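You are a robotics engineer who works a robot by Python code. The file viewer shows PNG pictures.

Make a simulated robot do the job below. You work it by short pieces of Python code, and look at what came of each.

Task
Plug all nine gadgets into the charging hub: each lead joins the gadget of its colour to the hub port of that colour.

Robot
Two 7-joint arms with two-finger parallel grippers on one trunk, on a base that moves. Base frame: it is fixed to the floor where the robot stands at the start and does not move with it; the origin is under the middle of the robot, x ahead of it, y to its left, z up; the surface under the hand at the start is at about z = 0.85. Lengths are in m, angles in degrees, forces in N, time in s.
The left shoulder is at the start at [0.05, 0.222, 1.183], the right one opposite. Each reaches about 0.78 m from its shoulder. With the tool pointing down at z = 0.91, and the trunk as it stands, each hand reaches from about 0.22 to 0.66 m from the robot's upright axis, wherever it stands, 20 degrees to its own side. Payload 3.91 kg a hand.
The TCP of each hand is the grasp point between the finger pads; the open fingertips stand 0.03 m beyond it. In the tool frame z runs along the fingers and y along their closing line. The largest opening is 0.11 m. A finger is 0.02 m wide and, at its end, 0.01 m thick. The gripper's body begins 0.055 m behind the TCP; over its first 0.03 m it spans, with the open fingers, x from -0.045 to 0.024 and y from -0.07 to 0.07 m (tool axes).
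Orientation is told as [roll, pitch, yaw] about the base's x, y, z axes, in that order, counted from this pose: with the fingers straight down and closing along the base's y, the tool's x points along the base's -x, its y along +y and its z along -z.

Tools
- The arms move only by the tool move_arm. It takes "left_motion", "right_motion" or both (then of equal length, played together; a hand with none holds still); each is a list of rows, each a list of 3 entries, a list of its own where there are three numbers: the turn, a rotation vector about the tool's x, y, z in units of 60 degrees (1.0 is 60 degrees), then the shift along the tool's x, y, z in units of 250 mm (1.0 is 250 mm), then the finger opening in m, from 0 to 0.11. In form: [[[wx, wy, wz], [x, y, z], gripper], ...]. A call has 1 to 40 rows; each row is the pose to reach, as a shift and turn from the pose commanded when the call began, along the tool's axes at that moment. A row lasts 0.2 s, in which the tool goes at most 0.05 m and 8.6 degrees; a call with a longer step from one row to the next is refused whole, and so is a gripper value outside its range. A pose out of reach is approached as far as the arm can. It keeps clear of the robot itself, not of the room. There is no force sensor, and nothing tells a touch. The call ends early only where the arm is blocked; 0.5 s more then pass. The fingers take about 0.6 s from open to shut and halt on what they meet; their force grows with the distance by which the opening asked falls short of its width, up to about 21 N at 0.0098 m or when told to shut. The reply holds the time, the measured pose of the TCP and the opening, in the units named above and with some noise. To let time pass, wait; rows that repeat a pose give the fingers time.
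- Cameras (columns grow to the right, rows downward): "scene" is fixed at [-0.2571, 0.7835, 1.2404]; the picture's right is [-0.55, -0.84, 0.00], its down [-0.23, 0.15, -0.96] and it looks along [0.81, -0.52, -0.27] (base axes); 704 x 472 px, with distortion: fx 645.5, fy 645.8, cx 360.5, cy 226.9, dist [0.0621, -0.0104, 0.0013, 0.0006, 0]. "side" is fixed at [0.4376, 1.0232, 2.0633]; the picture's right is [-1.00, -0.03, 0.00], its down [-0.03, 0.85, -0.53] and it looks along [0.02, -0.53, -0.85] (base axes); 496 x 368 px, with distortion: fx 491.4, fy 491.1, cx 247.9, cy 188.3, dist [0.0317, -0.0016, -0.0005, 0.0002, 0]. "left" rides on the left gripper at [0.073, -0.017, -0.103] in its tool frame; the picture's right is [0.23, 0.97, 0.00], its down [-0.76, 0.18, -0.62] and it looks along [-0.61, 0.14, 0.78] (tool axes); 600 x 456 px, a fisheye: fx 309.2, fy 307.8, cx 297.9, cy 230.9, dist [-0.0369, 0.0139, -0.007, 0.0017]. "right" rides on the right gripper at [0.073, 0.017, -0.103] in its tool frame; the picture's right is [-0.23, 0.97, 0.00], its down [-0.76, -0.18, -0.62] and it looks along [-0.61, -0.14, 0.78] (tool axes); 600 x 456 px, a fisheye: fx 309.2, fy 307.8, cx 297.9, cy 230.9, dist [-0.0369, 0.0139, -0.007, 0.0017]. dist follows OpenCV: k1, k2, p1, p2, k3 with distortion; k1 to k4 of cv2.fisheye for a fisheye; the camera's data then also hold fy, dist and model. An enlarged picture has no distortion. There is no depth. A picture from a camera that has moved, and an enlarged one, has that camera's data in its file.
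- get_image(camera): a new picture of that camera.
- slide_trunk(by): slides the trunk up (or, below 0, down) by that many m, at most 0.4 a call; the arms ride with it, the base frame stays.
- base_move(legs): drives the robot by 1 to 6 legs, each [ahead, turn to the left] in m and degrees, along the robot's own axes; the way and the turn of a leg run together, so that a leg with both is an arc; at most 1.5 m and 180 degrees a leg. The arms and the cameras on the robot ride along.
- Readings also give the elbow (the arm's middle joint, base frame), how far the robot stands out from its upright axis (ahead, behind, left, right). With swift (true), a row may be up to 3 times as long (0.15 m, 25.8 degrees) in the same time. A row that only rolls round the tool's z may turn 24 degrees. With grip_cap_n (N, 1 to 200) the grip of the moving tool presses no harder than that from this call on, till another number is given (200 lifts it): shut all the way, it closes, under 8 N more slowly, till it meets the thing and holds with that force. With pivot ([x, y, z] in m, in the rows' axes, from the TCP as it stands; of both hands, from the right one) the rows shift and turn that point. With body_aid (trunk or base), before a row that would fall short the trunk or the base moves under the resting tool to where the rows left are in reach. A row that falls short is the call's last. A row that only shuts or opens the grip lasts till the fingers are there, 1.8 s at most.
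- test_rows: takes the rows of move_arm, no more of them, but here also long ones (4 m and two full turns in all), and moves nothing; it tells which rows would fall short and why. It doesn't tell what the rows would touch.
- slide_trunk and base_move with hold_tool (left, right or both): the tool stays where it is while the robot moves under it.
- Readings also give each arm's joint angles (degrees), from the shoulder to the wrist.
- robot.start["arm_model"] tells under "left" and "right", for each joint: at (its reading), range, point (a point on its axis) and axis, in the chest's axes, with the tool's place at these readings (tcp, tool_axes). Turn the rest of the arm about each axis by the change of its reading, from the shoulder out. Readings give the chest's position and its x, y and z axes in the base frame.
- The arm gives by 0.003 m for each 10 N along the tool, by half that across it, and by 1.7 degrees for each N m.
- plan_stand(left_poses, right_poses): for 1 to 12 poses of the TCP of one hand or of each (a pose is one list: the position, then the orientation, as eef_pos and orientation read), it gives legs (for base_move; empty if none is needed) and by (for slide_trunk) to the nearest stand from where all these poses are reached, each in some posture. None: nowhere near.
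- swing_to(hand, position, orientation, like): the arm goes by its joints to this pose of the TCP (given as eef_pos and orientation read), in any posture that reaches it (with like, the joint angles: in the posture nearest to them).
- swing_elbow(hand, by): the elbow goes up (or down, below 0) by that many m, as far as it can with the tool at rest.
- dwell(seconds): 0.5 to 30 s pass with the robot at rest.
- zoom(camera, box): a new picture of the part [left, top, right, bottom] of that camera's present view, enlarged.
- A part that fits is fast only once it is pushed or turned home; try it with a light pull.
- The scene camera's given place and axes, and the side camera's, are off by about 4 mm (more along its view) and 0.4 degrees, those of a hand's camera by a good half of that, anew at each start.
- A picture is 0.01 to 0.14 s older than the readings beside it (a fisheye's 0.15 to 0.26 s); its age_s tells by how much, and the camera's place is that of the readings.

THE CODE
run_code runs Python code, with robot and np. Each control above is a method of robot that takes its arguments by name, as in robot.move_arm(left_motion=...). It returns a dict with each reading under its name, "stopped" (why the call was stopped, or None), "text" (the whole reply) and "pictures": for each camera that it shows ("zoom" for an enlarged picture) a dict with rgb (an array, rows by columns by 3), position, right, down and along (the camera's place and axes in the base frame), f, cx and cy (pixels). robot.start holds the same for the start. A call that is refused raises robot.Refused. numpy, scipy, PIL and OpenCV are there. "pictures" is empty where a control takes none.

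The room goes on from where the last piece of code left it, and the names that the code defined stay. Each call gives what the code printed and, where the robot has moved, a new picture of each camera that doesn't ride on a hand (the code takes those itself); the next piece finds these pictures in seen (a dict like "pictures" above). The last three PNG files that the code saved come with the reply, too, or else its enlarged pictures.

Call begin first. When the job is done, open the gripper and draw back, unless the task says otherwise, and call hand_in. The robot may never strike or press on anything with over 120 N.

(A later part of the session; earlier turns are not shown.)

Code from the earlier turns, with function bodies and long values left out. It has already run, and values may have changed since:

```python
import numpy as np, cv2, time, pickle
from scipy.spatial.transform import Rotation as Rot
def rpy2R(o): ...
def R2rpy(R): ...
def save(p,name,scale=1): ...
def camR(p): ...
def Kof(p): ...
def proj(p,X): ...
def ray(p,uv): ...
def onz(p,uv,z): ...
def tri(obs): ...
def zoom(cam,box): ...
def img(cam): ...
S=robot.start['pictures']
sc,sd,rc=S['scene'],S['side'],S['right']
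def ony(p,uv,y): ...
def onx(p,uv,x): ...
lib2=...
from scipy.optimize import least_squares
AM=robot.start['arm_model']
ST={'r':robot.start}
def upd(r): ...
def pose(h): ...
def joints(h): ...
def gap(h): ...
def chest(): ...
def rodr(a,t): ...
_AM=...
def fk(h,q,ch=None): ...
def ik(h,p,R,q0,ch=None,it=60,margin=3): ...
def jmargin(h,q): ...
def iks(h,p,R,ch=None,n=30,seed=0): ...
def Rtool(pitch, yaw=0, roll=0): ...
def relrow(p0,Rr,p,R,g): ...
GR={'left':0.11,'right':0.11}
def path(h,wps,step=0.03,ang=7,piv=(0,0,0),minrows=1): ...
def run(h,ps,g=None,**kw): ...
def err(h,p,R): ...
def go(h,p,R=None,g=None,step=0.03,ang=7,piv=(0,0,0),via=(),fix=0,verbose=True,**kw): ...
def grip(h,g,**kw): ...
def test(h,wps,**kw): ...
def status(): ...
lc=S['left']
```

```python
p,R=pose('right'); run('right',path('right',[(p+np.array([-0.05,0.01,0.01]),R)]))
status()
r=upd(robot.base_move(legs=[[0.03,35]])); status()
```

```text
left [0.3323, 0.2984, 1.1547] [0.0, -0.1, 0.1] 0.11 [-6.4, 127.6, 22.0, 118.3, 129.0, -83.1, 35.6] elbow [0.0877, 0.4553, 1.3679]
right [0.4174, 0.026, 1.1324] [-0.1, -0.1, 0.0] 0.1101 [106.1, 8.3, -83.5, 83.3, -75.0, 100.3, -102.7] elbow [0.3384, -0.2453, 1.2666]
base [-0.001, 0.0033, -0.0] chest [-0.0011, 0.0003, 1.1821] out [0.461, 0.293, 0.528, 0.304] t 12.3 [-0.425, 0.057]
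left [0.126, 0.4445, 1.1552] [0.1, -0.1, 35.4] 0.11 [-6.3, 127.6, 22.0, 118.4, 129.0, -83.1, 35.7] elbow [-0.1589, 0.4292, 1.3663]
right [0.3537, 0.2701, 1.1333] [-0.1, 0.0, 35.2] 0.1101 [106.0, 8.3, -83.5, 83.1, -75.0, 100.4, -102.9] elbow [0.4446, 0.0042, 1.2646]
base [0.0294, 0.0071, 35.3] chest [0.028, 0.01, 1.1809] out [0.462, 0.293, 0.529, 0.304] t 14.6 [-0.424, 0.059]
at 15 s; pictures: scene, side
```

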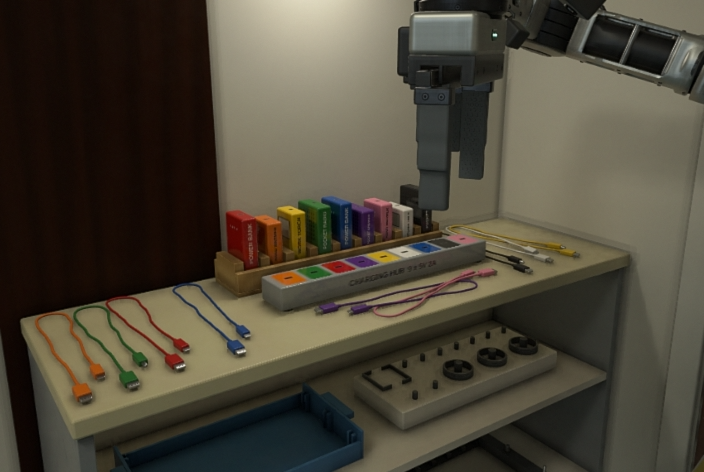

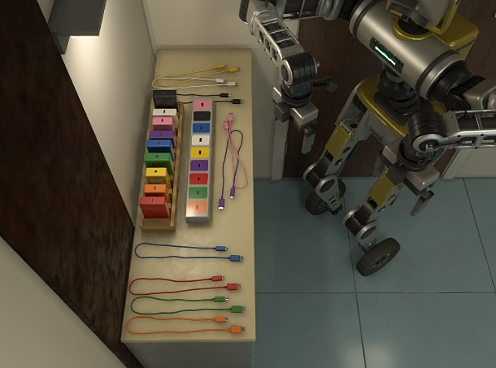

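```python
r=upd(robot.base_move(legs=[[0.05,37],[0.152,0]])); status()
if not r['stopped']:
    r=upd(robot.base_move(legs=[[0,-(ST['r']['robot x, y, heading'][2]-2)]])); status()
```

```text
left [-0.0864, 0.5975, 1.1539] [0.0, 0.2, 72.7] 0.11 [-6.5, 127.7, 22.0, 118.2, 129.0, -83.1, 35.6] elbow [-0.3068, 0.4087, 1.3641]
right [0.201, 0.597, 1.1311] [0.0, 0.3, 72.6] 0.1101 [106.0, 8.3, -83.5, 83.0, -75.0, 100.4, -103.0] elbow [0.4321, 0.4355, 1.2659]
base [0.0976, 0.187, 72.6] chest [0.1006, 0.1903, 1.1815] out [0.465, 0.293, 0.528, 0.304] t 17.6 [-0.424, 0.059]
left [0.4161, 0.5062, 1.1537] [0.1, 0.0, 3.3] 0.11 [-6.5, 127.6, 22.0, 118.2, 129.0, -83.1, 35.6] elbow [0.1606, 0.6449, 1.3656]
right [0.5132, 0.2385, 1.134] [0.0, 0.0, 3.3] 0.1101 [106.0, 8.3, -83.4, 83.2, -75.1, 100.4, -102.9] elbow [0.4459, -0.0371, 1.2656]
base [0.0998, 0.1899, 3.2] chest [0.0995, 0.1892, 1.1815] out [0.462, 0.293, 0.529, 0.304] t 21.1 [-0.424, 0.059]
at 21 s; pictures: scene, side
```

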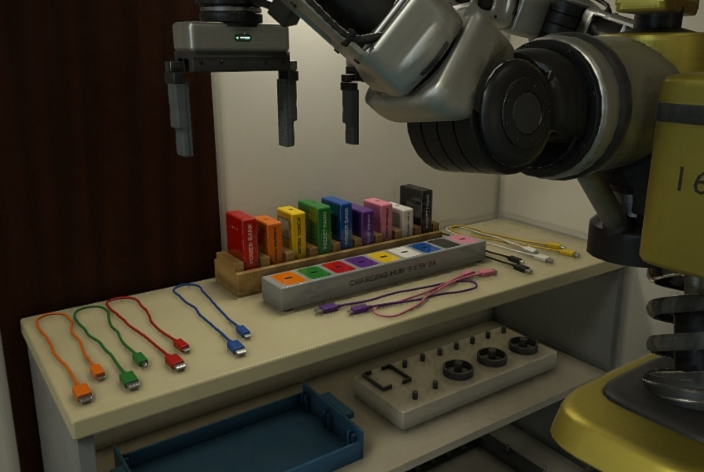

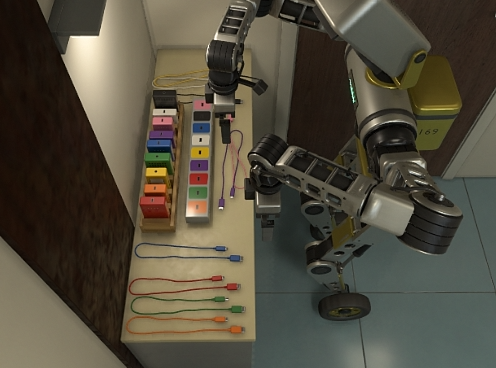

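```python
upd(robot.slide_trunk(by=0.04)); status()
def jpath(h,q1,n=8):
    q0=joints(h)
    for t in np.linspace(0,1,n):
        p,R,pts,_=fk(h,q0+(q1-q0)*t); print(round(t,2),'tcp',np.round(p,2),'z',np.round(R[:,2],2),'elbow',np.round(pts[3],2),'wrist',np.round(pts[5],2))
Rw=Rtool(-40,2.5)
ql,e=ik('left',np.array([0.48,0.42,1.10]),Rw,[24,55,-53,122,0,-76,62]); print(ql,e); jpath('left',ql)
qr,e=ik('right',np.array([0.48,0.02,1.10]),Rw,[24,55,-53,122,0,-76,62]); print(qr,e); jpath('right',qr)
```

```text
left [0.4145, 0.5059, 1.1932] [0.1, 0.0, 3.3] 0.11 [-6.5, 127.7, 21.9, 118.3, 129.0, -83.0, 35.6] elbow [0.1635, 0.643, 1.4056]
right [0.5149, 0.2376, 1.1728] [0.0, 0.1, 3.2] 0.1101 [106.0, 8.3, -83.5, 83.2, -75.1, 100.4, -102.9] elbow [0.447, -0.0382, 1.305]
base [0.0998, 0.1899, 3.2] chest [0.0993, 0.1883, 1.221] out [0.462, 0.293, 0.528, 0.304] t 22.2 [-0.464, 0.019]
[  44.1279   47.9467  -31.2715  141.       45.9524 -108.5323   56.7642] 0.009567192825914329
0.0 tcp [0.41 0.51 1.19] z [-0. -0. -1.] elbow [0.16 0.65 1.41] wrist [0.41 0.51 1.38]
0.14 tcp [0.4  0.55 1.17] z [ 0.05  0.03 -1.  ] elbow [0.14 0.68 1.36] wrist [0.4  0.54 1.36]
0.29 tcp [0.4  0.57 1.14] z [ 0.1   0.05 -0.99] elbow [0.13 0.7  1.3 ] wrist [0.38 0.56 1.33]
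0.43 tcp [0.41 0.58 1.11] z [ 0.15  0.07 -0.99] elbow [0.13 0.71 1.24] wrist [0.38 0.56 1.29]
0.57 tcp [0.42 0.56 1.08] z [ 0.24  0.08 -0.97] elbow [0.16 0.71 1.19] wrist [0.38 0.54 1.27]
0.71 tcp [0.45 0.52 1.07] z [ 0.35  0.08 -0.94] elbow [0.19 0.7  1.14] wrist [0.38 0.51 1.25]
0.86 tcp [0.47 0.48 1.08] z [ 0.48  0.06 -0.87] elbow [0.23 0.67 1.11] wrist [0.38 0.46 1.24]
1.0 tcp [0.49 0.42 1.1 ] z [ 0.63  0.03 -0.78] elbow [0.28 0.64 1.08] wrist [0.37 0.41 1.25]
[  60.2956   49.8669  -49.2859  141.       51.3919 -107.4189   70.6053] 0.026753673044448915
0.0 tcp [0.51 0.24 1.17] z [ 0. -0. -1.] elbow [ 0.45 -0.04  1.31] wrist [0.51 0.24 1.36]
0.14 tcp [0.45 0.31 1.2 ] z [-0.3   0.57 -0.77] elbow [ 0.45 -0.07  1.27] wrist [0.51 0.21 1.34]
0.29 tcp [0.43 0.34 1.28] z [-0.37  0.9  -0.23] elbow [ 0.45 -0.1   1.24] wrist [0.5  0.17 1.33]
0.43 tcp [0.47 0.32 1.36] z [-0.1   0.96  0.25] elbow [ 0.44 -0.13  1.21] wrist [0.49 0.14 1.31]
0.57 tcp [0.54 0.27 1.37] z [0.38 0.84 0.38] elbow [ 0.43 -0.16  1.18] wrist [0.47 0.11 1.29]
0.71 tcp [0.59 0.2  1.3 ] z [0.76 0.64 0.1 ] elbow [ 0.41 -0.19  1.16] wrist [0.45 0.07 1.28]
0.86 tcp [0.58 0.12 1.19] z [ 0.84  0.37 -0.39] elbow [ 0.38 -0.21  1.14] wrist [0.42 0.05 1.27]
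1.0 tcp [0.5  0.03 1.1 ] z [ 0.61  0.02 -0.79] elbow [ 0.36 -0.24  1.13] wrist [0.39 0.02 1.25]
at 22 s; pictures: scene, side
```

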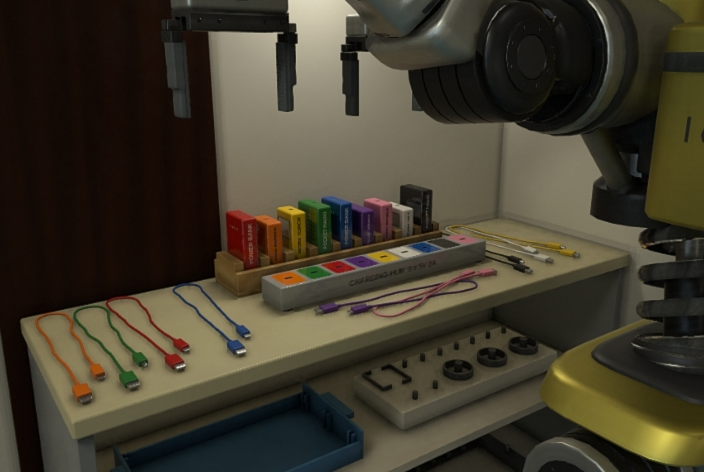

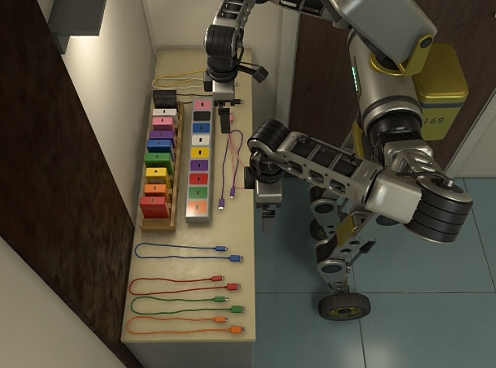

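```python
lib3 = r'''
CMD={}; LOG={'left':[],'right':[]}
def cmd(h): return CMD[h][0].copy(),CMD[h][1].copy()
def swing(h,p,R,like=None):
    kw={} if like is None else {'like':[float(x) for x in like]}
    r=upd(robot.swing_to(hand=h,position=[float(x) for x in p],orientation=[float(x) for x in R2rpy(R)],**kw))
    CMD[h]=(np.array(p,float),R.copy()); rep(h); return r
def rep(h):
    e,a=err(h,*CMD[h]); print(h,'cmd',np.round(CMD[h][0],4),np.round(R2rpy(CMD[h][1]),1),'err',e,a,'gap',gap(h),'q',joints(h),'elb',np.round(ST['r'][h+'_elbow'],2))
def path(h,wps,step=0.03,ang=7,piv=(0,0,0),minrows=1,start=None):
    p0,Rr=cmd(h) if start is None else start; piv=np.array(piv,float); out=[]; pc,Rc=p0,Rr
    for p,R in wps:
        p=np.array(p,float); R=Rc if R is None else R
        rv=Rot.from_matrix(Rc.T@R).as_rotvec(); a=pc+Rc@piv; b=p+R@piv
        n=max(minrows,int(np.ceil(max(np.linalg.norm(p-pc)/step,np.linalg.norm(b-a)/step,np.degrees(np.linalg.norm(rv))/ang)-1e-9)))
        for i in range(1,n+1):
            Ri=Rc@Rot.from_rotvec(rv*i/n).as_matrix(); out.append((a+(b-a)*i/n-Ri@piv,Ri))
        pc,Rc=p,R
    return out
def run(h,ps,g=None,chunk=40,**kw):
    if g is not None: GR[h]=g
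    r=None
    for k in range(0,len(ps),chunk):
        p0,Rr=cmd(h); seg=ps[k:k+chunk]
        r=upd(robot.move_arm(**{h+'_motion':[relrow(p0,Rr,p,R,GR[h]) for p,R in seg]},**kw))
        CMD[h]=(seg[-1][0].copy(),seg[-1][1].copy())
        e,a=err(h,*CMD[h]); LOG[h].append((r['time_s'],CMD[h][0].copy(),e,a))
        if r.get('stopped') or np.linalg.norm(e)>12 or np.abs(a).max()>3:
            print(r['text']); print('err',e,a); CMD[h]=pose(h); raise RuntimeError('fell short')
        if h=='right' and r['right_elbow'][1]<-0.235: print('ELBOW near wall',r['right_elbow'])
    return r
def go(h,p,R=None,g=None,step=0.03,ang=7,piv=(0,0,0),via=(),verbose=True,**kw):
    R=cmd(h)[1] if R is None else R
    r=run(h,path(h,list(via)+[(np.array(p,float),R)],step,ang,piv),g,**kw)
    if verbose: rep(h)
    return r
def by(h,d,**kw): return go(h,cmd(h)[0]+np.array(d,float),**kw)
def test(h,wps,**kw):
    p0,Rr=cmd(h); ps=path(h,wps,**kw); ps=ps[::max(1,int(np.ceil(len(ps)/39)))]+[ps[-1]]
    return robot.test_rows(**{h+'_motion':[relrow(p0,Rr,p,R,GR[h]) for p,R in ps]})['text']
'''
open('lib3.py','w').write(lib3); exec(lib3)
Rw=Rtool(-30,2.5)
ql,e=ik('left',np.array([0.53,0.42,1.07]),Rw,[24,45,-53,122,0,-76,62]); print(ql,e, fk('left',ql)[2][3])
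qr,e=ik('right',np.array([0.55,0.06,1.07]),Rw,[44,25,-43,112,0,-76,62]); print(qr,e); jpath('right',qr)
swing('left',(0.53,0.42,1.07),Rw,ql)
```

```text
[  47.5715   44.1427  -36.5742  126.7003   48.3058 -106.3369   51.8012] 9.016616547869393e-05 [0.2998 0.6212 1.0831]
[  52.633    34.401   -44.2539  124.9782   43.3781 -111.6599   59.2411] 3.806112256423936e-05
0.0 tcp [0.51 0.24 1.17] z [ 0. -0. -1.] elbow [ 0.45 -0.04  1.31] wrist [0.51 0.24 1.36]
0.14 tcp [0.46 0.33 1.2 ] z [-0.3   0.58 -0.76] elbow [ 0.46 -0.06  1.27] wrist [0.51 0.22 1.34]
0.29 tcp [0.44 0.37 1.28] z [-0.36  0.92 -0.19] elbow [ 0.46 -0.08  1.23] wrist [0.51 0.19 1.32]
0.43 tcp [0.5  0.35 1.36] z [-0.04  0.95  0.31] elbow [ 0.45 -0.1   1.19] wrist [0.5  0.17 1.3 ]
0.57 tcp [0.59 0.29 1.36] z [0.47 0.78 0.41] elbow [ 0.44 -0.12  1.16] wrist [0.5  0.14 1.28]
0.71 tcp [0.64 0.22 1.28] z [0.83 0.55 0.07] elbow [ 0.43 -0.14  1.13] wrist [0.49 0.11 1.27]
0.86 tcp [0.63 0.14 1.16] z [ 0.84  0.3  -0.46] elbow [ 0.4  -0.16  1.1 ] wrist [0.47 0.08 1.25]
1.0 tcp [0.55 0.06 1.07] z [ 0.5   0.02 -0.87] elbow [ 0.38 -0.18  1.08] wrist [0.46 0.06 1.23]
left cmd [0.53 0.42 1.07] [  0.  -30.    2.5] err [ 0.   0.1 -0.6] [ 0.  -0.1  0.1] gap 0.11 q [  52.7   48.4  -43.6  126.8   51.7 -101.7   55.8] elb [0.3  0.64 1.11]
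at 25 s; pictures: scene, side
```

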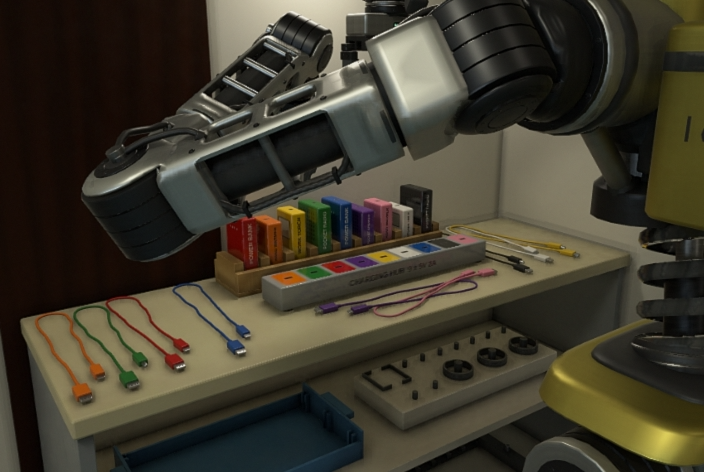

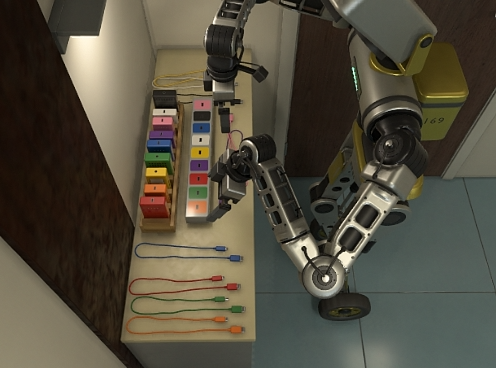

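```python
go('left',(0.52,0.58,1.05),Rtool(-20,2.5))
CMD['right']=pose('right')
go('right',(0.48,0.12,1.07),Rtool(0,2.5))
qr,e=ik('right',np.array([0.53,0.06,1.06]),Rw,[44,25,-43,112,0,-76,62]); print(qr,e); jpath('right',qr)
```

```text
left cmd [0.52 0.58 1.05] [  0.  -20.    2.5] err [0.9 1.9 0.1] [-0.27 -0.21 -0.3 ] gap 0.11 q [ 41.6  72.  -32.  112.5  71.4 -87.6  30.2] elb [0.2  0.7  1.16]
right cmd [0.48 0.12 1.07] [0.  0.  2.5] err [0.2 1.4 4.1] [ 0.21 -0.19  0.2 ] gap 0.1101 q [ 95.9  33.4 -88.3 113.5 -83.6  92.3 -99.2] elb [ 0.43 -0.16  1.25]
[  51.2477   36.4828  -46.3025  129.3673   43.5271 -111.3626   62.891 ] 8.873859791167562e-05
0.0 tcp [0.48 0.12 1.07] z [ 0.  0. -1.] elbow [ 0.43 -0.16  1.25] wrist [0.48 0.12 1.26]
0.14 tcp [0.42 0.23 1.11] z [-0.28  0.57 -0.77] elbow [ 0.43 -0.17  1.22] wrist [0.47 0.12 1.26]
0.29 tcp [0.4  0.29 1.21] z [-0.32  0.92 -0.24] elbow [ 0.43 -0.17  1.2 ] wrist [0.46 0.11 1.25]
0.43 tcp [0.45 0.29 1.29] z [-0.02  0.97  0.23] elbow [ 0.42 -0.17  1.17] wrist [0.46 0.11 1.25]
0.57 tcp [0.54 0.25 1.31] z [0.47 0.81 0.35] elbow [ 0.41 -0.17  1.14] wrist [0.45 0.1  1.24]
0.71 tcp [0.6  0.19 1.24] z [0.82 0.56 0.04] elbow [ 0.4  -0.18  1.12] wrist [0.45 0.08 1.24]
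0.86 tcp [0.6  0.13 1.14] z [ 0.83  0.3  -0.47] elbow [ 0.39 -0.18  1.1 ] wrist [0.44 0.07 1.23]
1.0 tcp [0.53 0.06 1.06] z [ 0.5   0.02 -0.87] elbow [ 0.37 -0.18  1.08] wrist [0.44 0.06 1.22]
at 29 s; pictures: scene, side
```

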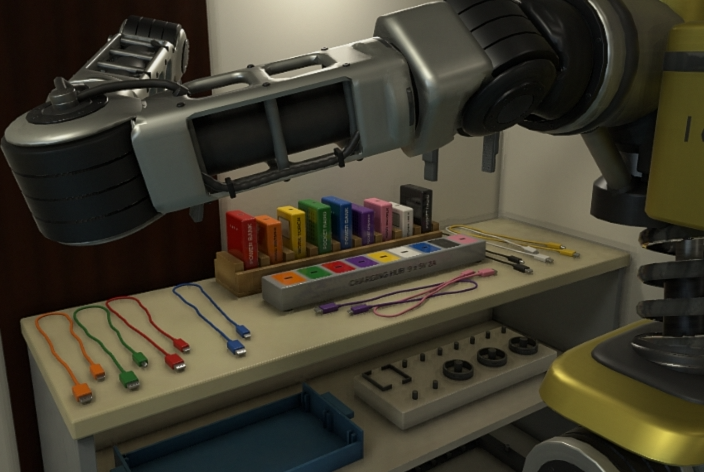

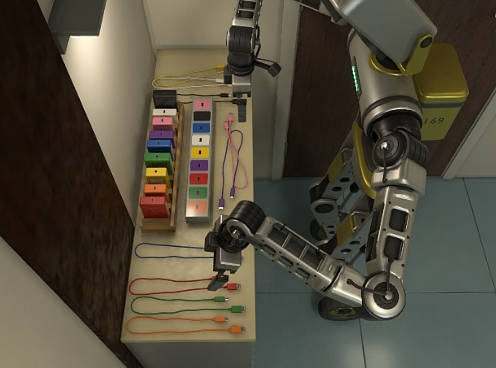

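```python
try:
    swing('right',(0.53,0.06,1.06),Rw,qr)
except robot.Refused as e: print('refused',e)
status()
save(img('right'),'r.png',1.5); save(img('left'),'l.png',1.5)
```

```text
right cmd [0.53 0.06 1.06] [  0.  -30.    2.5] err [-1.6  0.8  0.4] [ 0.26 -0.09 -0.15] gap 0.1101 q [  55.3   39.5  -51.   129.5   46.6 -108.1   66.6] elb [ 0.38 -0.2   1.09]
left [0.5202, 0.5795, 1.0505] [-0.2, -20.2, 2.3] 0.11 [42.5, 72.4, -33.2, 112.7, 71.6, -87.2, 30.6] elbow [0.1991, 0.6989, 1.1579]
right [0.5284, 0.0608, 1.0604] [0.3, -30.1, 2.2] 0.1101 [55.3, 39.5, -51.0, 129.5, 46.6, -108.1, 66.6] elbow [0.3777, -0.1978, 1.0943]
base [0.0998, 0.1899, 3.2] chest [0.0992, 0.1883, 1.2207] out [0.464, 0.293, 0.572, 0.47] t 33.5 [-0.464, 0.019]
at 33 s; pictures: scene, side, r.png, l.png
```

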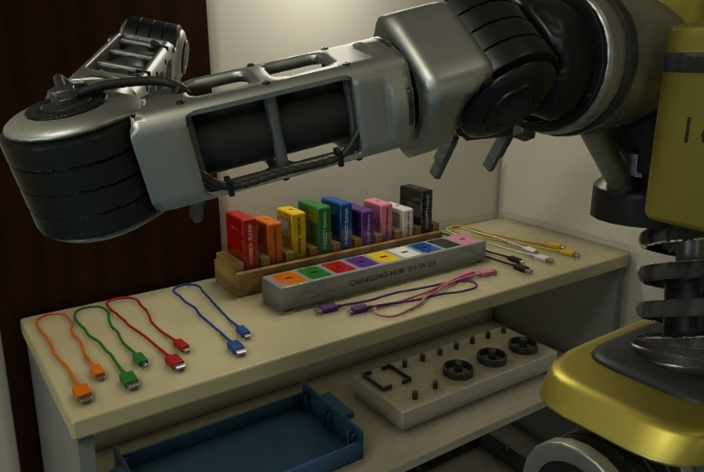

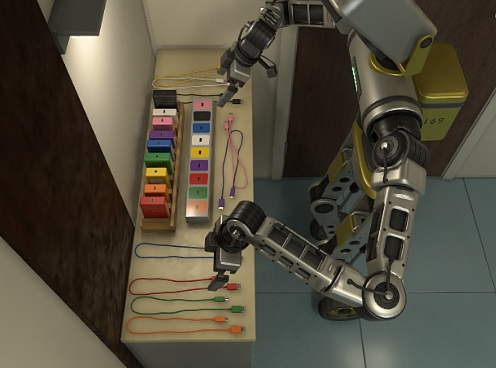

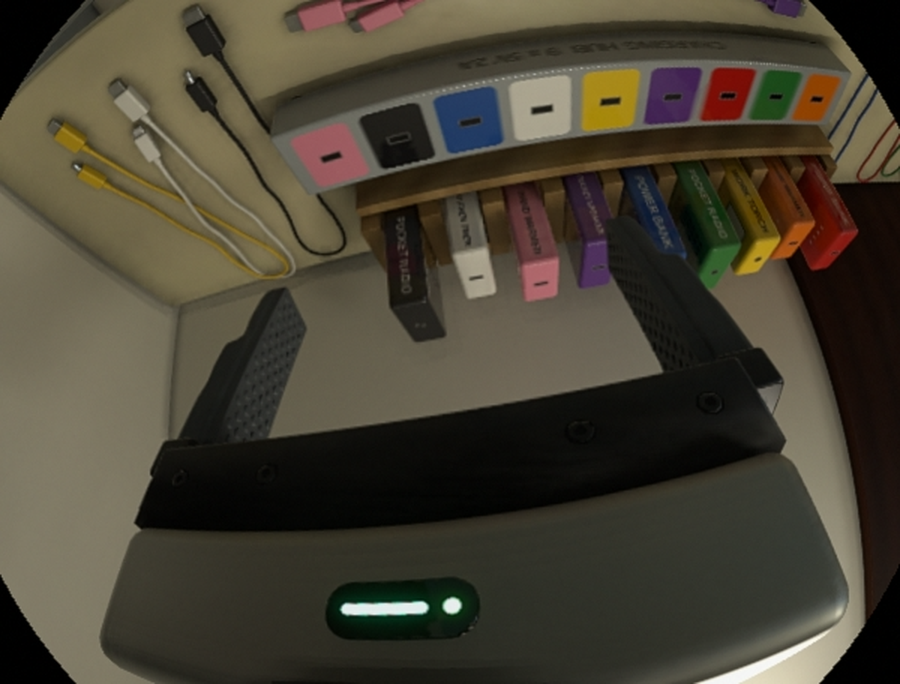

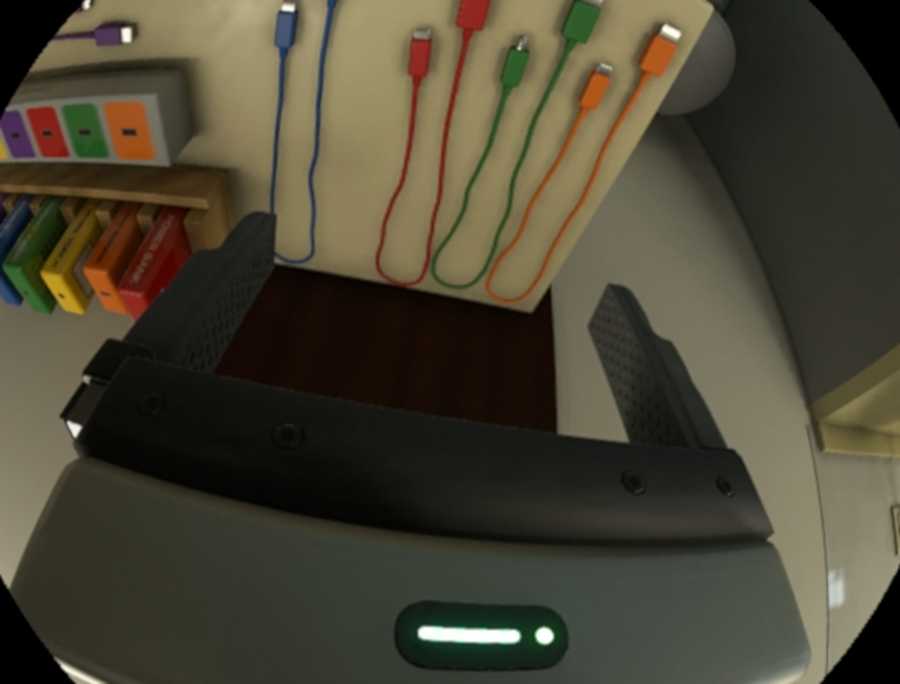

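```python
lib4 = r'''
from scipy import ndimage, signal
HE={}
def nominal_he(h):
    p=robot.start['pictures'][h]; P=np.array(robot.start[h+'_eef_pos']); R=rpy2R(robot.start[h+'_orientation'])
    Rc=Rot.from_matrix(R.T@camR(p).T).as_matrix()
    return R.T@(p['position']-P), Rc
HE0={h:nominal_he(h) for h in ('left','right')}
INTR={c:{k:v for k,v in robot.start['pictures'][c].items() if k!='rgb'} for c in ('left','right','scene','side')}
SIZE={'left':(600,456),'right':(600,456),'scene':(704,472),'side':(496,368)}
FIX={}
def setpose(p,pos,Rc):
    q=dict(p); q['position']=np.array(pos); q['right'],q['down'],q['along']=Rc[:,0],Rc[:,1],Rc[:,2]; return q
def campose(c):
    if c in ('left','right'):
        P,R=best(c); t,Rc=HE.get(c,HE0[c]); return P+R@t,R@Rc
    if c in FIX: return FIX[c]
    return INTR[c]['position'],camR(INTR[c]).T
def best(h): return cmd(h)
def cam(c): return setpose(INTR[c],*campose(c))
def shot(c): return setpose(img(c),*campose(c))
def zat(c,X,half=None,mm=None):
    C=cam(c); u,v=proj(C,X)[0]; W,H=SIZE[c]
    if half is None: half=50 if mm is None else max(20,mm*1e-3*C['f']/np.linalg.norm(np.array(X)-C['position']))
    hv=half if c in ('left','right') else half*H/W
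    if not(0<u<W and 0<v<H): return None
    u=np.clip(u,half,W-half); v=np.clip(v,hv,H-hv)
    z=zoom(c,[round(u-half),round(v-hv),round(u+half),round(v+hv)]); raw=(z['position'],camR(z).T)
    z=setpose(z,*campose(c)); z['raw']=raw; return z
def plane(p,O,ex,ey,w,h,res):
    nx,ny=int(round(w/res))|1,int(round(h/res))|1
    a,b=np.meshgrid((np.arange(nx)-nx//2)*res,(np.arange(ny)-ny//2)*res)
    X=np.array(O)+a.reshape(-1,1)*np.array(ex)+b.reshape(-1,1)*np.array(ey)
    uv=proj(p,X).astype(np.float32).reshape(ny,nx,2)
    return cv2.remap(np.asarray(p['rgb']).astype(np.uint8),uv[...,0],uv[...,1],cv2.INTER_CUBIC,borderMode=cv2.BORDER_CONSTANT)
def axes(yaw):
    a=np.radians(yaw); return np.array([np.cos(a),np.sin(a),0]),np.array([-np.sin(a),np.cos(a),0])
def top(p,O,w=0.04,h=0.03,res=1e-4,yaw=0):
    fx,fy=axes(yaw); return plane(p,O,-fy,-fx,w,h,res)   # right=-y, down=-x
def sym_center(im,hw,hh,sx,sy):
    g=cv2.GaussianBlur(im.astype(np.float32),(0,0),1.0); H,W=g.shape[:2]; cx,cy=W//2,H//2
    def sc(x,y):
        a=g[y-hh:y+hh+1,x-hw:x+hw+1]; a=a-a.mean((0,1)); return float((a*a[::-1,::-1]).sum()/((a*a).sum()+a.size*6.0))
    bst=max((sc(x,y),x,y) for x in range(cx-sx,cx+sx+1,3) for y in range(cy-sy,cy+sy+1,3))
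    bst=max((sc(x,y),x,y) for x in range(bst[1]-3,bst[1]+4) for y in range(bst[2]-3,bst[2]+4))
    s,x,y=bst
    def par(a,b,c): return 0.5*(a-c)/(a-2*b+c) if a-2*b+c<0 else 0
    return x+par(sc(x-1,y),s,sc(x+1,y))-cx,y+par(sc(x,y-1),s,sc(x,y+1))-cy,s
def findport(p,X,yaw=2.5,search=0.005,res=1e-4):
    im=top(p,X,0.02+2*search+0.002,0.012+2*search+0.002,res,yaw); n=int(search/res)
    dx,dy,s=sym_center(im,int(0.009/res),int(0.0052/res),n,n); fx,fy=axes(yaw)
    Y=np.array(X)-fy*dx*res-fx*dy*res
    vis=im.copy(); cv2.drawMarker(vis,(int(round(im.shape[1]//2+dx)),int(round(im.shape[0]//2+dy))),(0,255,255),cv2.MARKER_CROSS,15,1)
    return Y,s,vis
def tile(ims,n):
    H=max(i.shape[0] for i in ims); W=max(i.shape[1] for i in ims); m=(len(ims)+n-1)//n
    o=np.zeros((m*(H+2),n*(W+2),3),np.uint8)
    for k,i in enumerate(ims): o[(k//n)*(H+2):(k//n)*(H+2)+i.shape[0],(k%n)*(W+2):(k%n)*(W+2)+i.shape[1]]=i
    return o
def settle(t=0.5): return upd(robot.dwell(seconds=t))
'''
open('lib4.py','w').write(lib4); exec(lib4)
print(HE0)
hubc=['orange','green','red','purple','yellow','white','blue','black','pink']
gadc=['red','orange','yellow','green','blue','purple','pink','white','black']
PORT={}
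for i,c in enumerate(hubc): PORT['h_'+c]=np.array([0.594,0.36,0.89])+(np.array([0.6107,-0.0074,0.89])-np.array([0.594,0.36,0.89]))*i/8
rp=shot('right')
sdpx=[(154,200),(156.5,185.5),(157.5,171),(158.5,156),(160,144.5),(162,135),(163.5,122),(165.5,114.5),(165,92.5)]
rpx=[(829,245),(794,243),(757,258),(715,267),None,(601,267),(540,283),(476,277),(424,325)]
for c,a,b in zip(gadc,sdpx,rpx):
    if b is not None:
        X,e=tri([(sd,a),(rp,np.array(b)/1.5)]); print(c,X,e); PORT['g_'+c]=X
PORT['g_blue']=ony(sd,sdpx[4],(PORT['g_green'][1]+PORT['g_purple'][1])/2); print(PORT['g_blue'])
t0=time.time(); vs=[]
for k,X in PORT.items():
    z=zat('right',X,40)
    Y,s,v=findport(z,X,search=0.008); vs.append(v); print(k,(Y-X)*1000,round(s,2))
print(time.time()-t0)
save(tile(vs,4),'t.png',0.8)
```

```text
{'left': (array([ 0.0726, -0.0178, -0.1052]), array([[ 0.2269, -0.7618, -0.6068],
       [ 0.9739,  0.1774,  0.1414],
       [-0.0001, -0.6231,  0.7822]])), 'right': (array([ 0.0723,  0.0186, -0.1024]), array([[-0.2259, -0.7623, -0.6066],
       [ 0.9742, -0.1779, -0.1391],
       [-0.0019, -0.6223,  0.7828]]))}
red [0.6999 0.3823 0.9631] [array([0.6, 0.5]), array([-0.7,  1.2])]
orange [0.6989 0.3367 0.9595] [array([0.9, 0.9]), array([-1.2,  2.3])]
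yellow [0.7021 0.2936 0.9662] [array([0.4, 0.4]), array([-0.7,  1.2])]
green [0.7033 0.249  0.9703] [array([0.8, 1. ]), array([-1.5,  2.7])]
purple [0.7087 0.1609 0.9525] [array([0.3, 0.5]), array([-0.7,  1.2])]
pink [0.7103 0.1145 0.9559] [array([-0.,  0.]), array([-0.1,  0.1])]
white [0.7127 0.0705 0.9396] [array([-0.2, -0.5]), array([ 0.7, -1.1])]
black [0.7129 0.0245 0.9759] [array([0.3, 1.4]), array([-2.3,  3.3])]
[0.7073 0.205  0.9684]
h_orange [ 0.5526 -5.1898  0.    ] 0.99
h_green [ 0.6452 -3.8415  0.    ] 0.98
h_red [ 0.6682 -2.7606  0.    ] 0.98
h_purple [ 0.5517 -1.896   0.    ] 0.98
h_yellow [ 0.6539 -0.9943  0.    ] 0.99
h_white [ 0.6649 -0.28    0.    ] 0.99
h_blue [0.6398 0.3003 0.    ] 0.97
h_black [0.7465 0.7782 0.    ] 0.89
h_pink [0.7239 1.1084 0.    ] 0.99
g_red [25.9015 10.6966  0.    ] 0.06
g_orange [-5.2598 -2.2591  0.    ] 0.99
g_yellow [-0.2118  1.8834  0.    ] 0.99
g_green [2.5238 2.69   0.    ] 0.97
g_purple [-2.0737 -0.998   0.    ] 0.62
g_pink [1.6199 1.0095 0.    ] 0.99
g_white [ 3.7434 -0.8257  0.    ] 0.99
g_black [-6.9976  1.5003  0.    ] 0.97
g_blue [-7.8795 -5.3525  0.    ] 0.7
112.4232873916626
at 33 s; pictures: t.png
```

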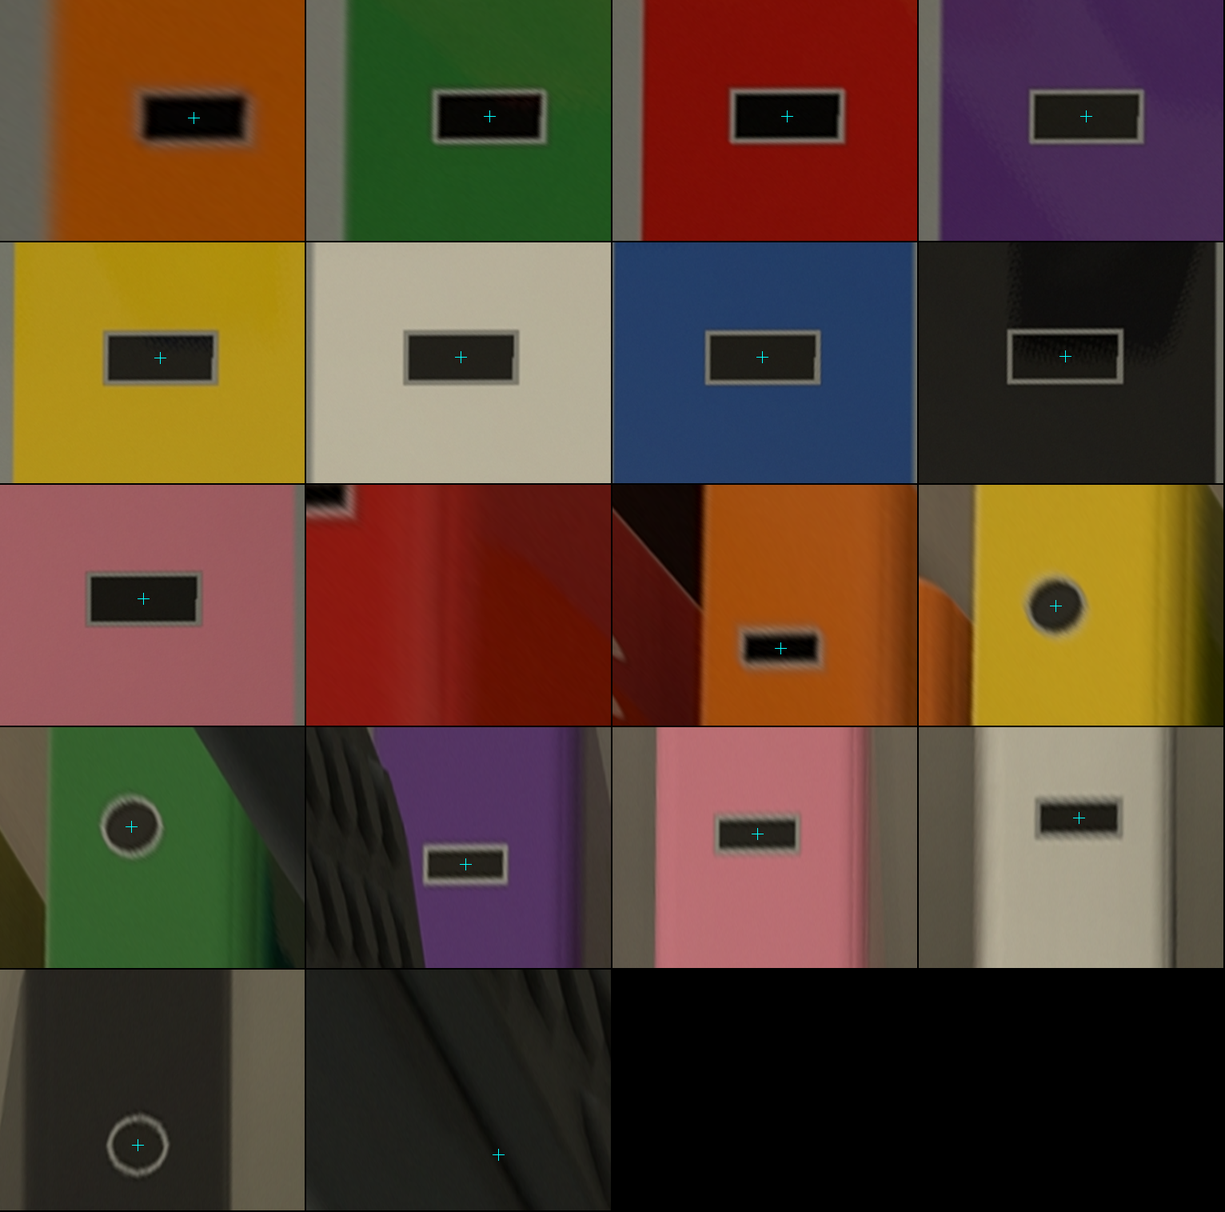

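```python
PORT['g_red'][2]=0.970; PORT['g_orange'][2]=0.957
VIEWS=[]
def record(h):
    settle(0.5); t0=time.time(); p=img(h)
    VIEWS.append(dict(h=h,pic=p,cmd=cmd(h),read=pose(h),q=joints(h),ch=chest())); return time.time()-t0
print(record('right'))
for p,o in [((0.56,0.12,1.03),(0,-30,2.5)),((0.55,0.18,1.03),(0,-15,15)),((0.56,0.20,1.05),(-15,-25,30)),((0.56,0.12,1.02),(10,-45,2.5)),((0.56,0.06,0.97),(0,-45,2.5)),((0.55,0.02,0.97),(0,-30,-10)),((0.56,0.04,1.03),(10,-10,10)),((0.60,0.08,1.05),(0,0,2.5)),((0.62,0.10,1.05),(0,-25,2.5)),((0.53,0.06,1.06),(0,-30,2.5))]:
    R=rpy2R(o); tx=test('right',[(p,R)])
    print(tx[:200])
    go('right',p,R); record('right')
```

```text
1.362863540649414
every row is in reach
right cmd [0.56 0.12 1.03] [  0.  -30.    2.5] err [ 0.9  0.4 -0.9] [ 0.18 -0.09 -0.1 ] gap 0.1101 q [  59.3   29.3  -61.7  117.4   40.3 -103.1   69.1] elb [ 0.4  -0.15  1.09]
every row is in reach
right cmd [0.55 0.18 1.03] [ -0. -15.  15.] err [ 1.1  2.1 -1.9] [0.09 0.03 0.23] gap 0.1101 q [  67.7   19.3  -65.9  103.1   58.4 -102.7   60.3] elb [ 0.43 -0.09  1.12]
every row is in reach
right cmd [0.56 0.2  1.05] [-15. -25.  30.] err [-0.6 -0.3 -0.5] [-0.13  0.04 -0.14] gap 0.1101 q [  73.7   15.4  -73.9  105.7   47.7 -104.3   55.3] elb [ 0.45 -0.07  1.15]
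every row is in reach
right cmd [0.56 0.12 1.02] [ 10.  -45.    2.5] err [0.1 1.1 0.6] [-0.13 -0.21 -0.14] gap 0.1101 q [ 57.3  40.1 -70.1 126.8  26.8 -82.8  74.6] elb [ 0.38 -0.19  1.1 ]
every row is in reach
right cmd [0.56 0.06 0.97] [  0.  -45.    2.5] err [-0.6 -0.5 -0.9] [-0.08  0.1   0.03] gap 0.1101 q [ 52.5  46.9 -74.5 126.   18.8 -82.6  76.7] elb [ 0.35 -0.23  1.09]
every row is in reach
right cmd [0.55 0.02 0.97] [ -0. -30. -10.] err [ 0.5 -1.1  1.1] [ 0.17 -0.03 -0.1 ] gap 0.1101 q [ 54.1  48.7 -67.2 123.1  38.1 -92.2  79. ] elb [ 0.35 -0.23  1.11]
every row is in reach
right cmd [0.56 0.04 1.03] [ 10. -10.  10.] err [ 0.6  0.2 -0.3] [ 0.31 -0.05  0.05] gap 0.1101 q [ 63.2  46.7 -57.3 109.   75.7 -92.8  47.1] elb [ 0.37 -0.22  1.13]
every row is in reach
right cmd [0.6  0.08 1.05] [-0.   0.   2.5] err [-1.5 -2.6 -1.5] [-0.11  0.2  -0.1 ] gap 0.1101 q [  77.1   29.3  -67.8   87.3   77.7 -105.2   55. ] elb [ 0.43 -0.14  1.17]
every row is in reach
right cmd [0.62 0.1  1.05] [  0.  -25.    2.5] err [-1.2 -1.4  1.8] [-0.  -0.  -0.1] gap 0.1101 q [ 74.8  32.8 -70.6 102.7  56.6 -92.9  64. ] elb [ 0.42 -0.16  1.16]
every row is in reach
right cmd [0.53 0.06 1.06] [  0.  -30.    2.5] err [ 0.1 -0.1  1.1] [ 0.17  0.01 -0.1 ] gap 0.1101 q [ 72.7  46.2 -69.8 129.3  55.6 -97.1  76. ] elb [ 0.39 -0.22  1.16]
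at 50 s; pictures: scene, side
```

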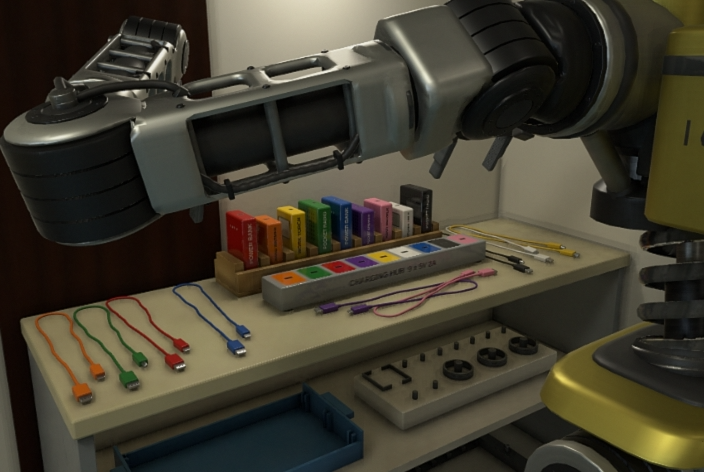

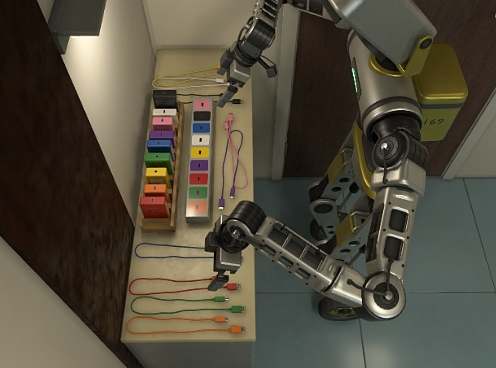

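```python
r=upd(robot.swing_elbow(hand='right',by=-0.08)); rep('right')
go('right',(0.52,0.0,1.06),Rtool(-30,2.5))
for p,o in [((0.54,0.40,1.05),(0,-30,2.5)),((0.56,0.32,1.03),(0,-30,2.5)),((0.55,0.25,1.03),(0,-15,-10)),((0.56,0.23,1.05),(15,-25,-25)),((0.56,0.30,1.02),(-10,-45,2.5)),((0.56,0.33,0.97),(0,-45,2.5)),((0.55,0.38,0.97),(0,-30,15)),((0.56,0.36,1.03),(-10,-10,-5)),((0.60,0.32,1.05),(0,0,2.5)),((0.62,0.30,1.05),(0,-25,2.5)),((0.54,0.40,1.05),(0,-30,2.5))]:
    R=rpy2R(o); tx=test('left',[(p,R)])
    if 'every row' not in tx: print(tx); continue
    go('left',p,R); record('left')
```

```text
right cmd [0.53 0.06 1.06] [  0.  -30.    2.5] err [ 0.3 -0.4  1.5] [ 0.16  0.21 -0.  ] gap 0.1101 q [  54.    38.1  -49.   129.2   45.8 -109.6   65.2] elb [ 0.38 -0.19  1.09]
STOPPED: stopped in row 3 (right hand): the arm was blocked; the commanded pose is now the measured one
time_s: 52.4
left_eef_pos: [0.52, 0.5798, 1.0506]
left_orientation: [-0.2, -20.2, 2.3]
left_finger_gap: 0.11
left_joint angles: [42.6, 72.4, -33.2, 112.7, 71.7, -87.3, 30.6]
left_elbow: [0.202, 0.6992, 1.1559]
right_eef_pos: [0.521, 0.0145, 1.0606]
right_orientation: [0.1, -30.0, 2.3]
right_finger_gap: 0.1101
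right_joint angles: [55.4, 52.0, -50.3, 133.3, 52.9, -100.8, 64.9]
right_elbow: [0.3421, -0.2465, 1.1194]
right joints allow a turn about the tool's z of: [120.0, -250.0]
trunk travel left (down, up): [-0.462, 0.02]
robot x, y, heading: [0.0997, 0.1898, 3.2]
stands out: [0.464, 0.293, 0.572, 0.516]
chest position: [0.0991, 0.1893, 1.2201]
chest axes: [[0.9984, 0.0561, 0.0002], [-0.0561, 0.9984, -0.0005], [-0.0003, 0.0005, 1.0]]
stopped in row 3 (right hand): the arm was blocked; the commanded pose is now the measured one
err [ 1.  14.5  0.6] [ 0.09  0.   -0.15]
Traceback (most recent call last):
  File "code17", line 2, in <module>
    go('right',(0.52,0.0,1.06),Rtool(-30,2.5))
    ~~^^^^^^^^^^^^^^^^^^^^^^^^^^^^^^^^^^^^^^^^
RuntimeError: fell short
at 52 s; pictures: scene, side
```

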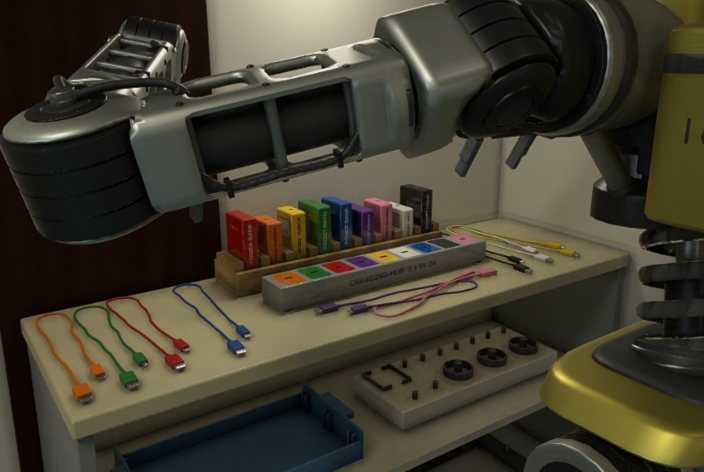

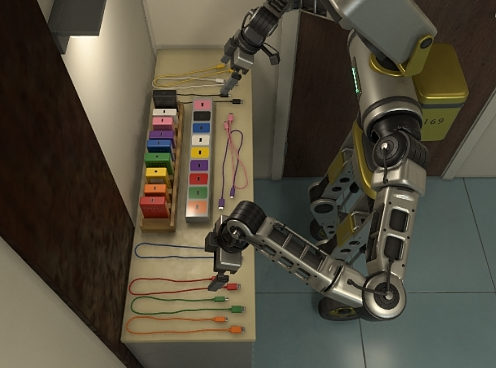

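```python
go('right',(0.53,0.07,1.07),Rtool(-30,2.5),step=0.02)
print(ST['r']['stands out'])
for p,o in [((0.54,0.42,1.05),(0,-30,2.5)),((0.56,0.34,1.03),(0,-30,2.5)),((0.55,0.29,1.03),(0,-15,-10)),((0.56,0.28,1.05),(15,-25,-25)),((0.56,0.32,1.02),(-10,-45,2.5)),((0.56,0.35,0.97),(0,-45,2.5)),((0.55,0.40,0.97),(0,-30,15)),((0.56,0.38,1.03),(-10,-10,-5)),((0.60,0.34,1.05),(0,0,2.5)),((0.62,0.32,1.05),(0,-25,2.5)),((0.54,0.42,1.05),(0,-30,2.5))]:
    R=rpy2R(o); tx=test('left',[(p,R)])
    if 'every row' not in tx: print(tx); continue
    go('left',p,R); record('left')
```

```text
right cmd [0.53 0.07 1.07] [ -0.  -30.    2.5] err [ 0.9 -0.3  0. ] [-0.   0.1  0.4] gap 0.1101 q [  64.8   40.9  -59.3  128.3   52.3 -104.7   71.4] elb [ 0.39 -0.2   1.13]
[0.464, 0.293, 0.572, 0.474]
left cmd [0.54 0.42 1.05] [  0.  -30.    2.5] err [-2.2  2.  -1.7] [-0.07 -0.3   0.35] gap 0.11 q [ 49.7  48.6 -44.2 125.3  48.7 -98.4  54.7] elb [0.29 0.64 1.1 ]
left cmd [0.56 0.34 1.03] [  0.  -30.    2.5] err [-0.4  1.2  2. ] [-0.07 -0.3  -0.25] gap 0.11 q [  53.7   32.6  -52.8  118.2   39.6 -102.8   59.6] elb [0.34 0.57 1.08]
left cmd [0.55 0.29 1.03] [  0. -15. -10.] err [-3.1  0.2  2.3] [-0.32 -0.15 -0.08] gap 0.11 q [  64.4   26.1  -60.   107.4   58.9 -104.2   54.2] elb [0.38 0.54 1.11]
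left cmd [0.56 0.28 1.05] [ 15. -25. -25.] err [-1.4  0.8  1.2] [ 0.04 -0.13 -0.36] gap 0.11 q [  71.9   25.4  -70.7  112.2   49.  -102.4   49.7] elb [0.4  0.54 1.14]
left cmd [0.56 0.32 1.02] [-10.  -45.    2.5] err [-1.2 -1.2  0.8] [-0.34 -0.32 -0.25] gap 0.11 q [ 55.   42.3 -66.3 125.6  28.7 -78.9  69.6] elb [0.32 0.61 1.1 ]
left cmd [0.56 0.35 0.97] [ -0.  -45.    2.5] err [-1.5 -1.4  0.1] [-0.06 -0.2  -0.07] gap 0.11 q [ 50.4  41.6 -70.9 122.   17.9 -83.1  72.6] elb [0.31 0.61 1.08]
left cmd [0.55 0.4  0.97] [  0. -30.  15.] err [-0.2 -0.8 -1.2] [-0.28 -0.28 -0.4 ] gap 0.11 q [ 53.3  44.9 -64.4 118.6  37.6 -92.   74.2] elb [0.31 0.62 1.09]
left cmd [0.56 0.38 1.03] [-10. -10.  -5.] err [-1.2 -0.4  1. ] [-0.29  0.03 -0.35] gap 0.11 q [ 62.9  42.2 -54.9 103.8  74.1 -95.2  43.3] elb [0.34 0.61 1.12]
left cmd [0.6  0.34 1.05] [0.  0.  2.5] err [-3.3 -0.6  0. ] [ 0.  -0.1 -0.2] gap 0.11 q [  77.9   25.7  -67.6   82.7   76.4 -105.    52.1] elb [0.4  0.54 1.17]
left cmd [0.62 0.32 1.05] [ -0.  -25.    2.5] err [-1.9 -1.2  1.1] [-0.35 -0.21 -0.37] gap 0.11 q [ 75.3  29.4 -70.1  98.7  56.5 -92.2  61.6] elb [0.39 0.55 1.16]
left cmd [0.54 0.42 1.05] [  0.  -30.    2.5] err [ 0.8 -0.1  1.5] [-0.33 -0.41 -0.4 ] gap 0.11 q [ 68.7  56.  -66.5 124.8  56.3 -87.1  62.6] elb [0.3  0.66 1.16]
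at 73 s; pictures: scene, side
```

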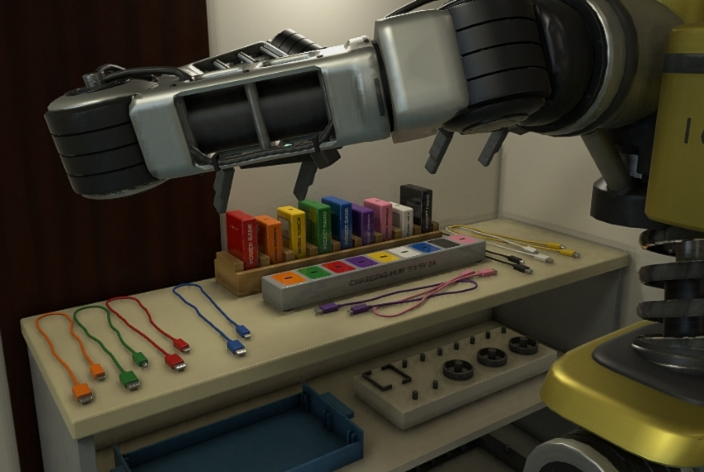

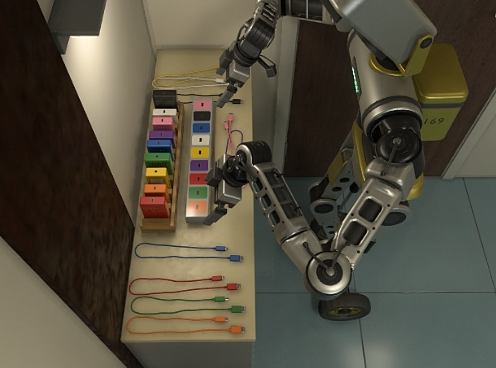

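```python
def portscore(im,res):
    g=im.astype(np.float32).sum(2); H,W=g.shape; return g
def detect(p,X,search=0.006,res=2e-4,yaw=2.5):
    uv=proj(p,X)[0]; H,W=p['rgb'].shape[:2]
    if not(25<uv[0]<W-25 and 15<uv[1]<H-15): return None
    Y,s,v=findport(p,X,yaw,search,res)
    return Y,s,v
def detect_all(search):
    obs=[]; vs=[]
    for i,V in enumerate(VIEWS):
        p=V.get('cur',V['pic'])
        for k,X in PORT.items():
            d=(X-p['position']); dist=np.linalg.norm(d)
            if dist>0.36 or -d[2]/dist<0.25: continue
            r=detect(p,X,search)
            if r is None: continue
            Y,s,v=r
            if s>(0.8 if 'black' in k else 0.93) and np.abs(Y-X).max()<search*1.02:
                obs.append((i,k,proj(p,Y)[0],s)); vs.append(v)
    return obs,vs
t0=time.time(); obs,vs=detect_all(0.007); print(len(obs),time.time()-t0)
keys=list(PORT)
def BA(obs,loss='cauchy',fs=0.5):
    n=len(VIEWS)
    byv={i:([keys.index(o[1]) for o in obs if o[0]==i],np.array([o[2] for o in obs if o[0]==i])) for i in range(n)}
    P0=np.array([PORT[k] for k in keys])
    def unpack(x):
        P=P0+x[:54].reshape(18,3)*1e-3; cs=[]
        for i,V in enumerate(VIEWS):
            d=x[54+6*i:60+6*i]; p=V['pic']
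            cs.append(setpose(p,p['position']+d[:3]*1e-3,Rot.from_rotvec(np.radians(d[3:])).as_matrix()@camR(p).T))
        return P,cs
    def f(x):
        P,cs=unpack(x); r=[]
        for i in range(n):
            if len(byv[i][0]): r.append((proj(cs[i],P[byv[i][0]])-byv[i][1]).ravel())
        d=x[54:].reshape(n,6); r.append((d[:,:3]*0.03).ravel()); r.append((d[:,3:]*0.15).ravel()); r.append(x[:54]*0.001)
        return np.concatenate(r)
    s=least_squares(f,np.zeros(54+6*n),loss=loss,f_scale=fs,max_nfev=40)
    P,cs=unpack(s.x)
    for k,X in zip(keys,P): PORT[k]=X
    for V,c in zip(VIEWS,cs): V['cur']=c
    e=np.array([np.linalg.norm(proj(cs[o[0]],PORT[o[1]])[0]-o[2]) for o in obs]); print('median',np.median(e),'n>1',(e>1).sum())
    return e
e=BA(obs,fs=1.0)
obs,vs=detect_all(0.002); print(len(obs)); e=BA(obs,fs=0.3)
for k in keys: print(k,PORT[k],sum(o[1]==k for o in obs),np.round(np.median([x for x,o in zip(e,obs) if o[1]==k]),2))
print([sum(o[0]==i for o in obs) for i in range(len(VIEWS))])
```

```text
176 63.273682594299316
median 0.025714093035689015 n>1 0
179
median 0.02551365097659407 n>1 0
h_orange [0.5942 0.3589 0.8904] 15 0.02
h_green [0.5962 0.3133 0.8904] 12 0.03
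h_red [0.5981 0.2677 0.8902] 17 0.02
h_purple [0.6001 0.2221 0.8902] 18 0.02
h_yellow [0.602  0.1765 0.8902] 19 0.02
h_white [0.604  0.1308 0.89  ] 17 0.02
h_blue [0.6059 0.0853 0.8899] 15 0.03
h_black [0.6077 0.0397 0.89  ] 10 0.04
h_pink [ 0.6097 -0.0059  0.8899] 11 0.04
numpy/_core/fromnumeric.py:3860: RuntimeWarning: Mean of empty slice.
  return _methods._mean(a, axis=axis, dtype=dtype,
numpy/_core/_methods.py:144: RuntimeWarning: invalid value encountered in scalar divide
  ret = ret.dtype.type(ret / rcount)
g_red [0.6999 0.3823 0.97  ] 0 nan
g_orange [0.7002 0.3434 0.9578] 11 0.05
g_yellow [0.702  0.2979 0.9677] 10 0.03
g_green [0.7039 0.2523 0.9726] 3 0.04
g_purple [0.7074 0.161  0.9527] 2 0.01
g_pink [0.7093 0.1155 0.9575] 10 0.03
g_white [0.7112 0.0698 0.9425] 9 0.04
g_black [0.7129 0.0245 0.9759] 0 nan
g_blue [0.7073 0.205  0.9684] 0 nan
[9, 13, 11, 12, 9, 7, 6, 7, 10, 10, 9, 6, 10, 9, 9, 9, 5, 3, 5, 8, 6, 6]
at 73 s; pictures: none, as the robot has not moved
```

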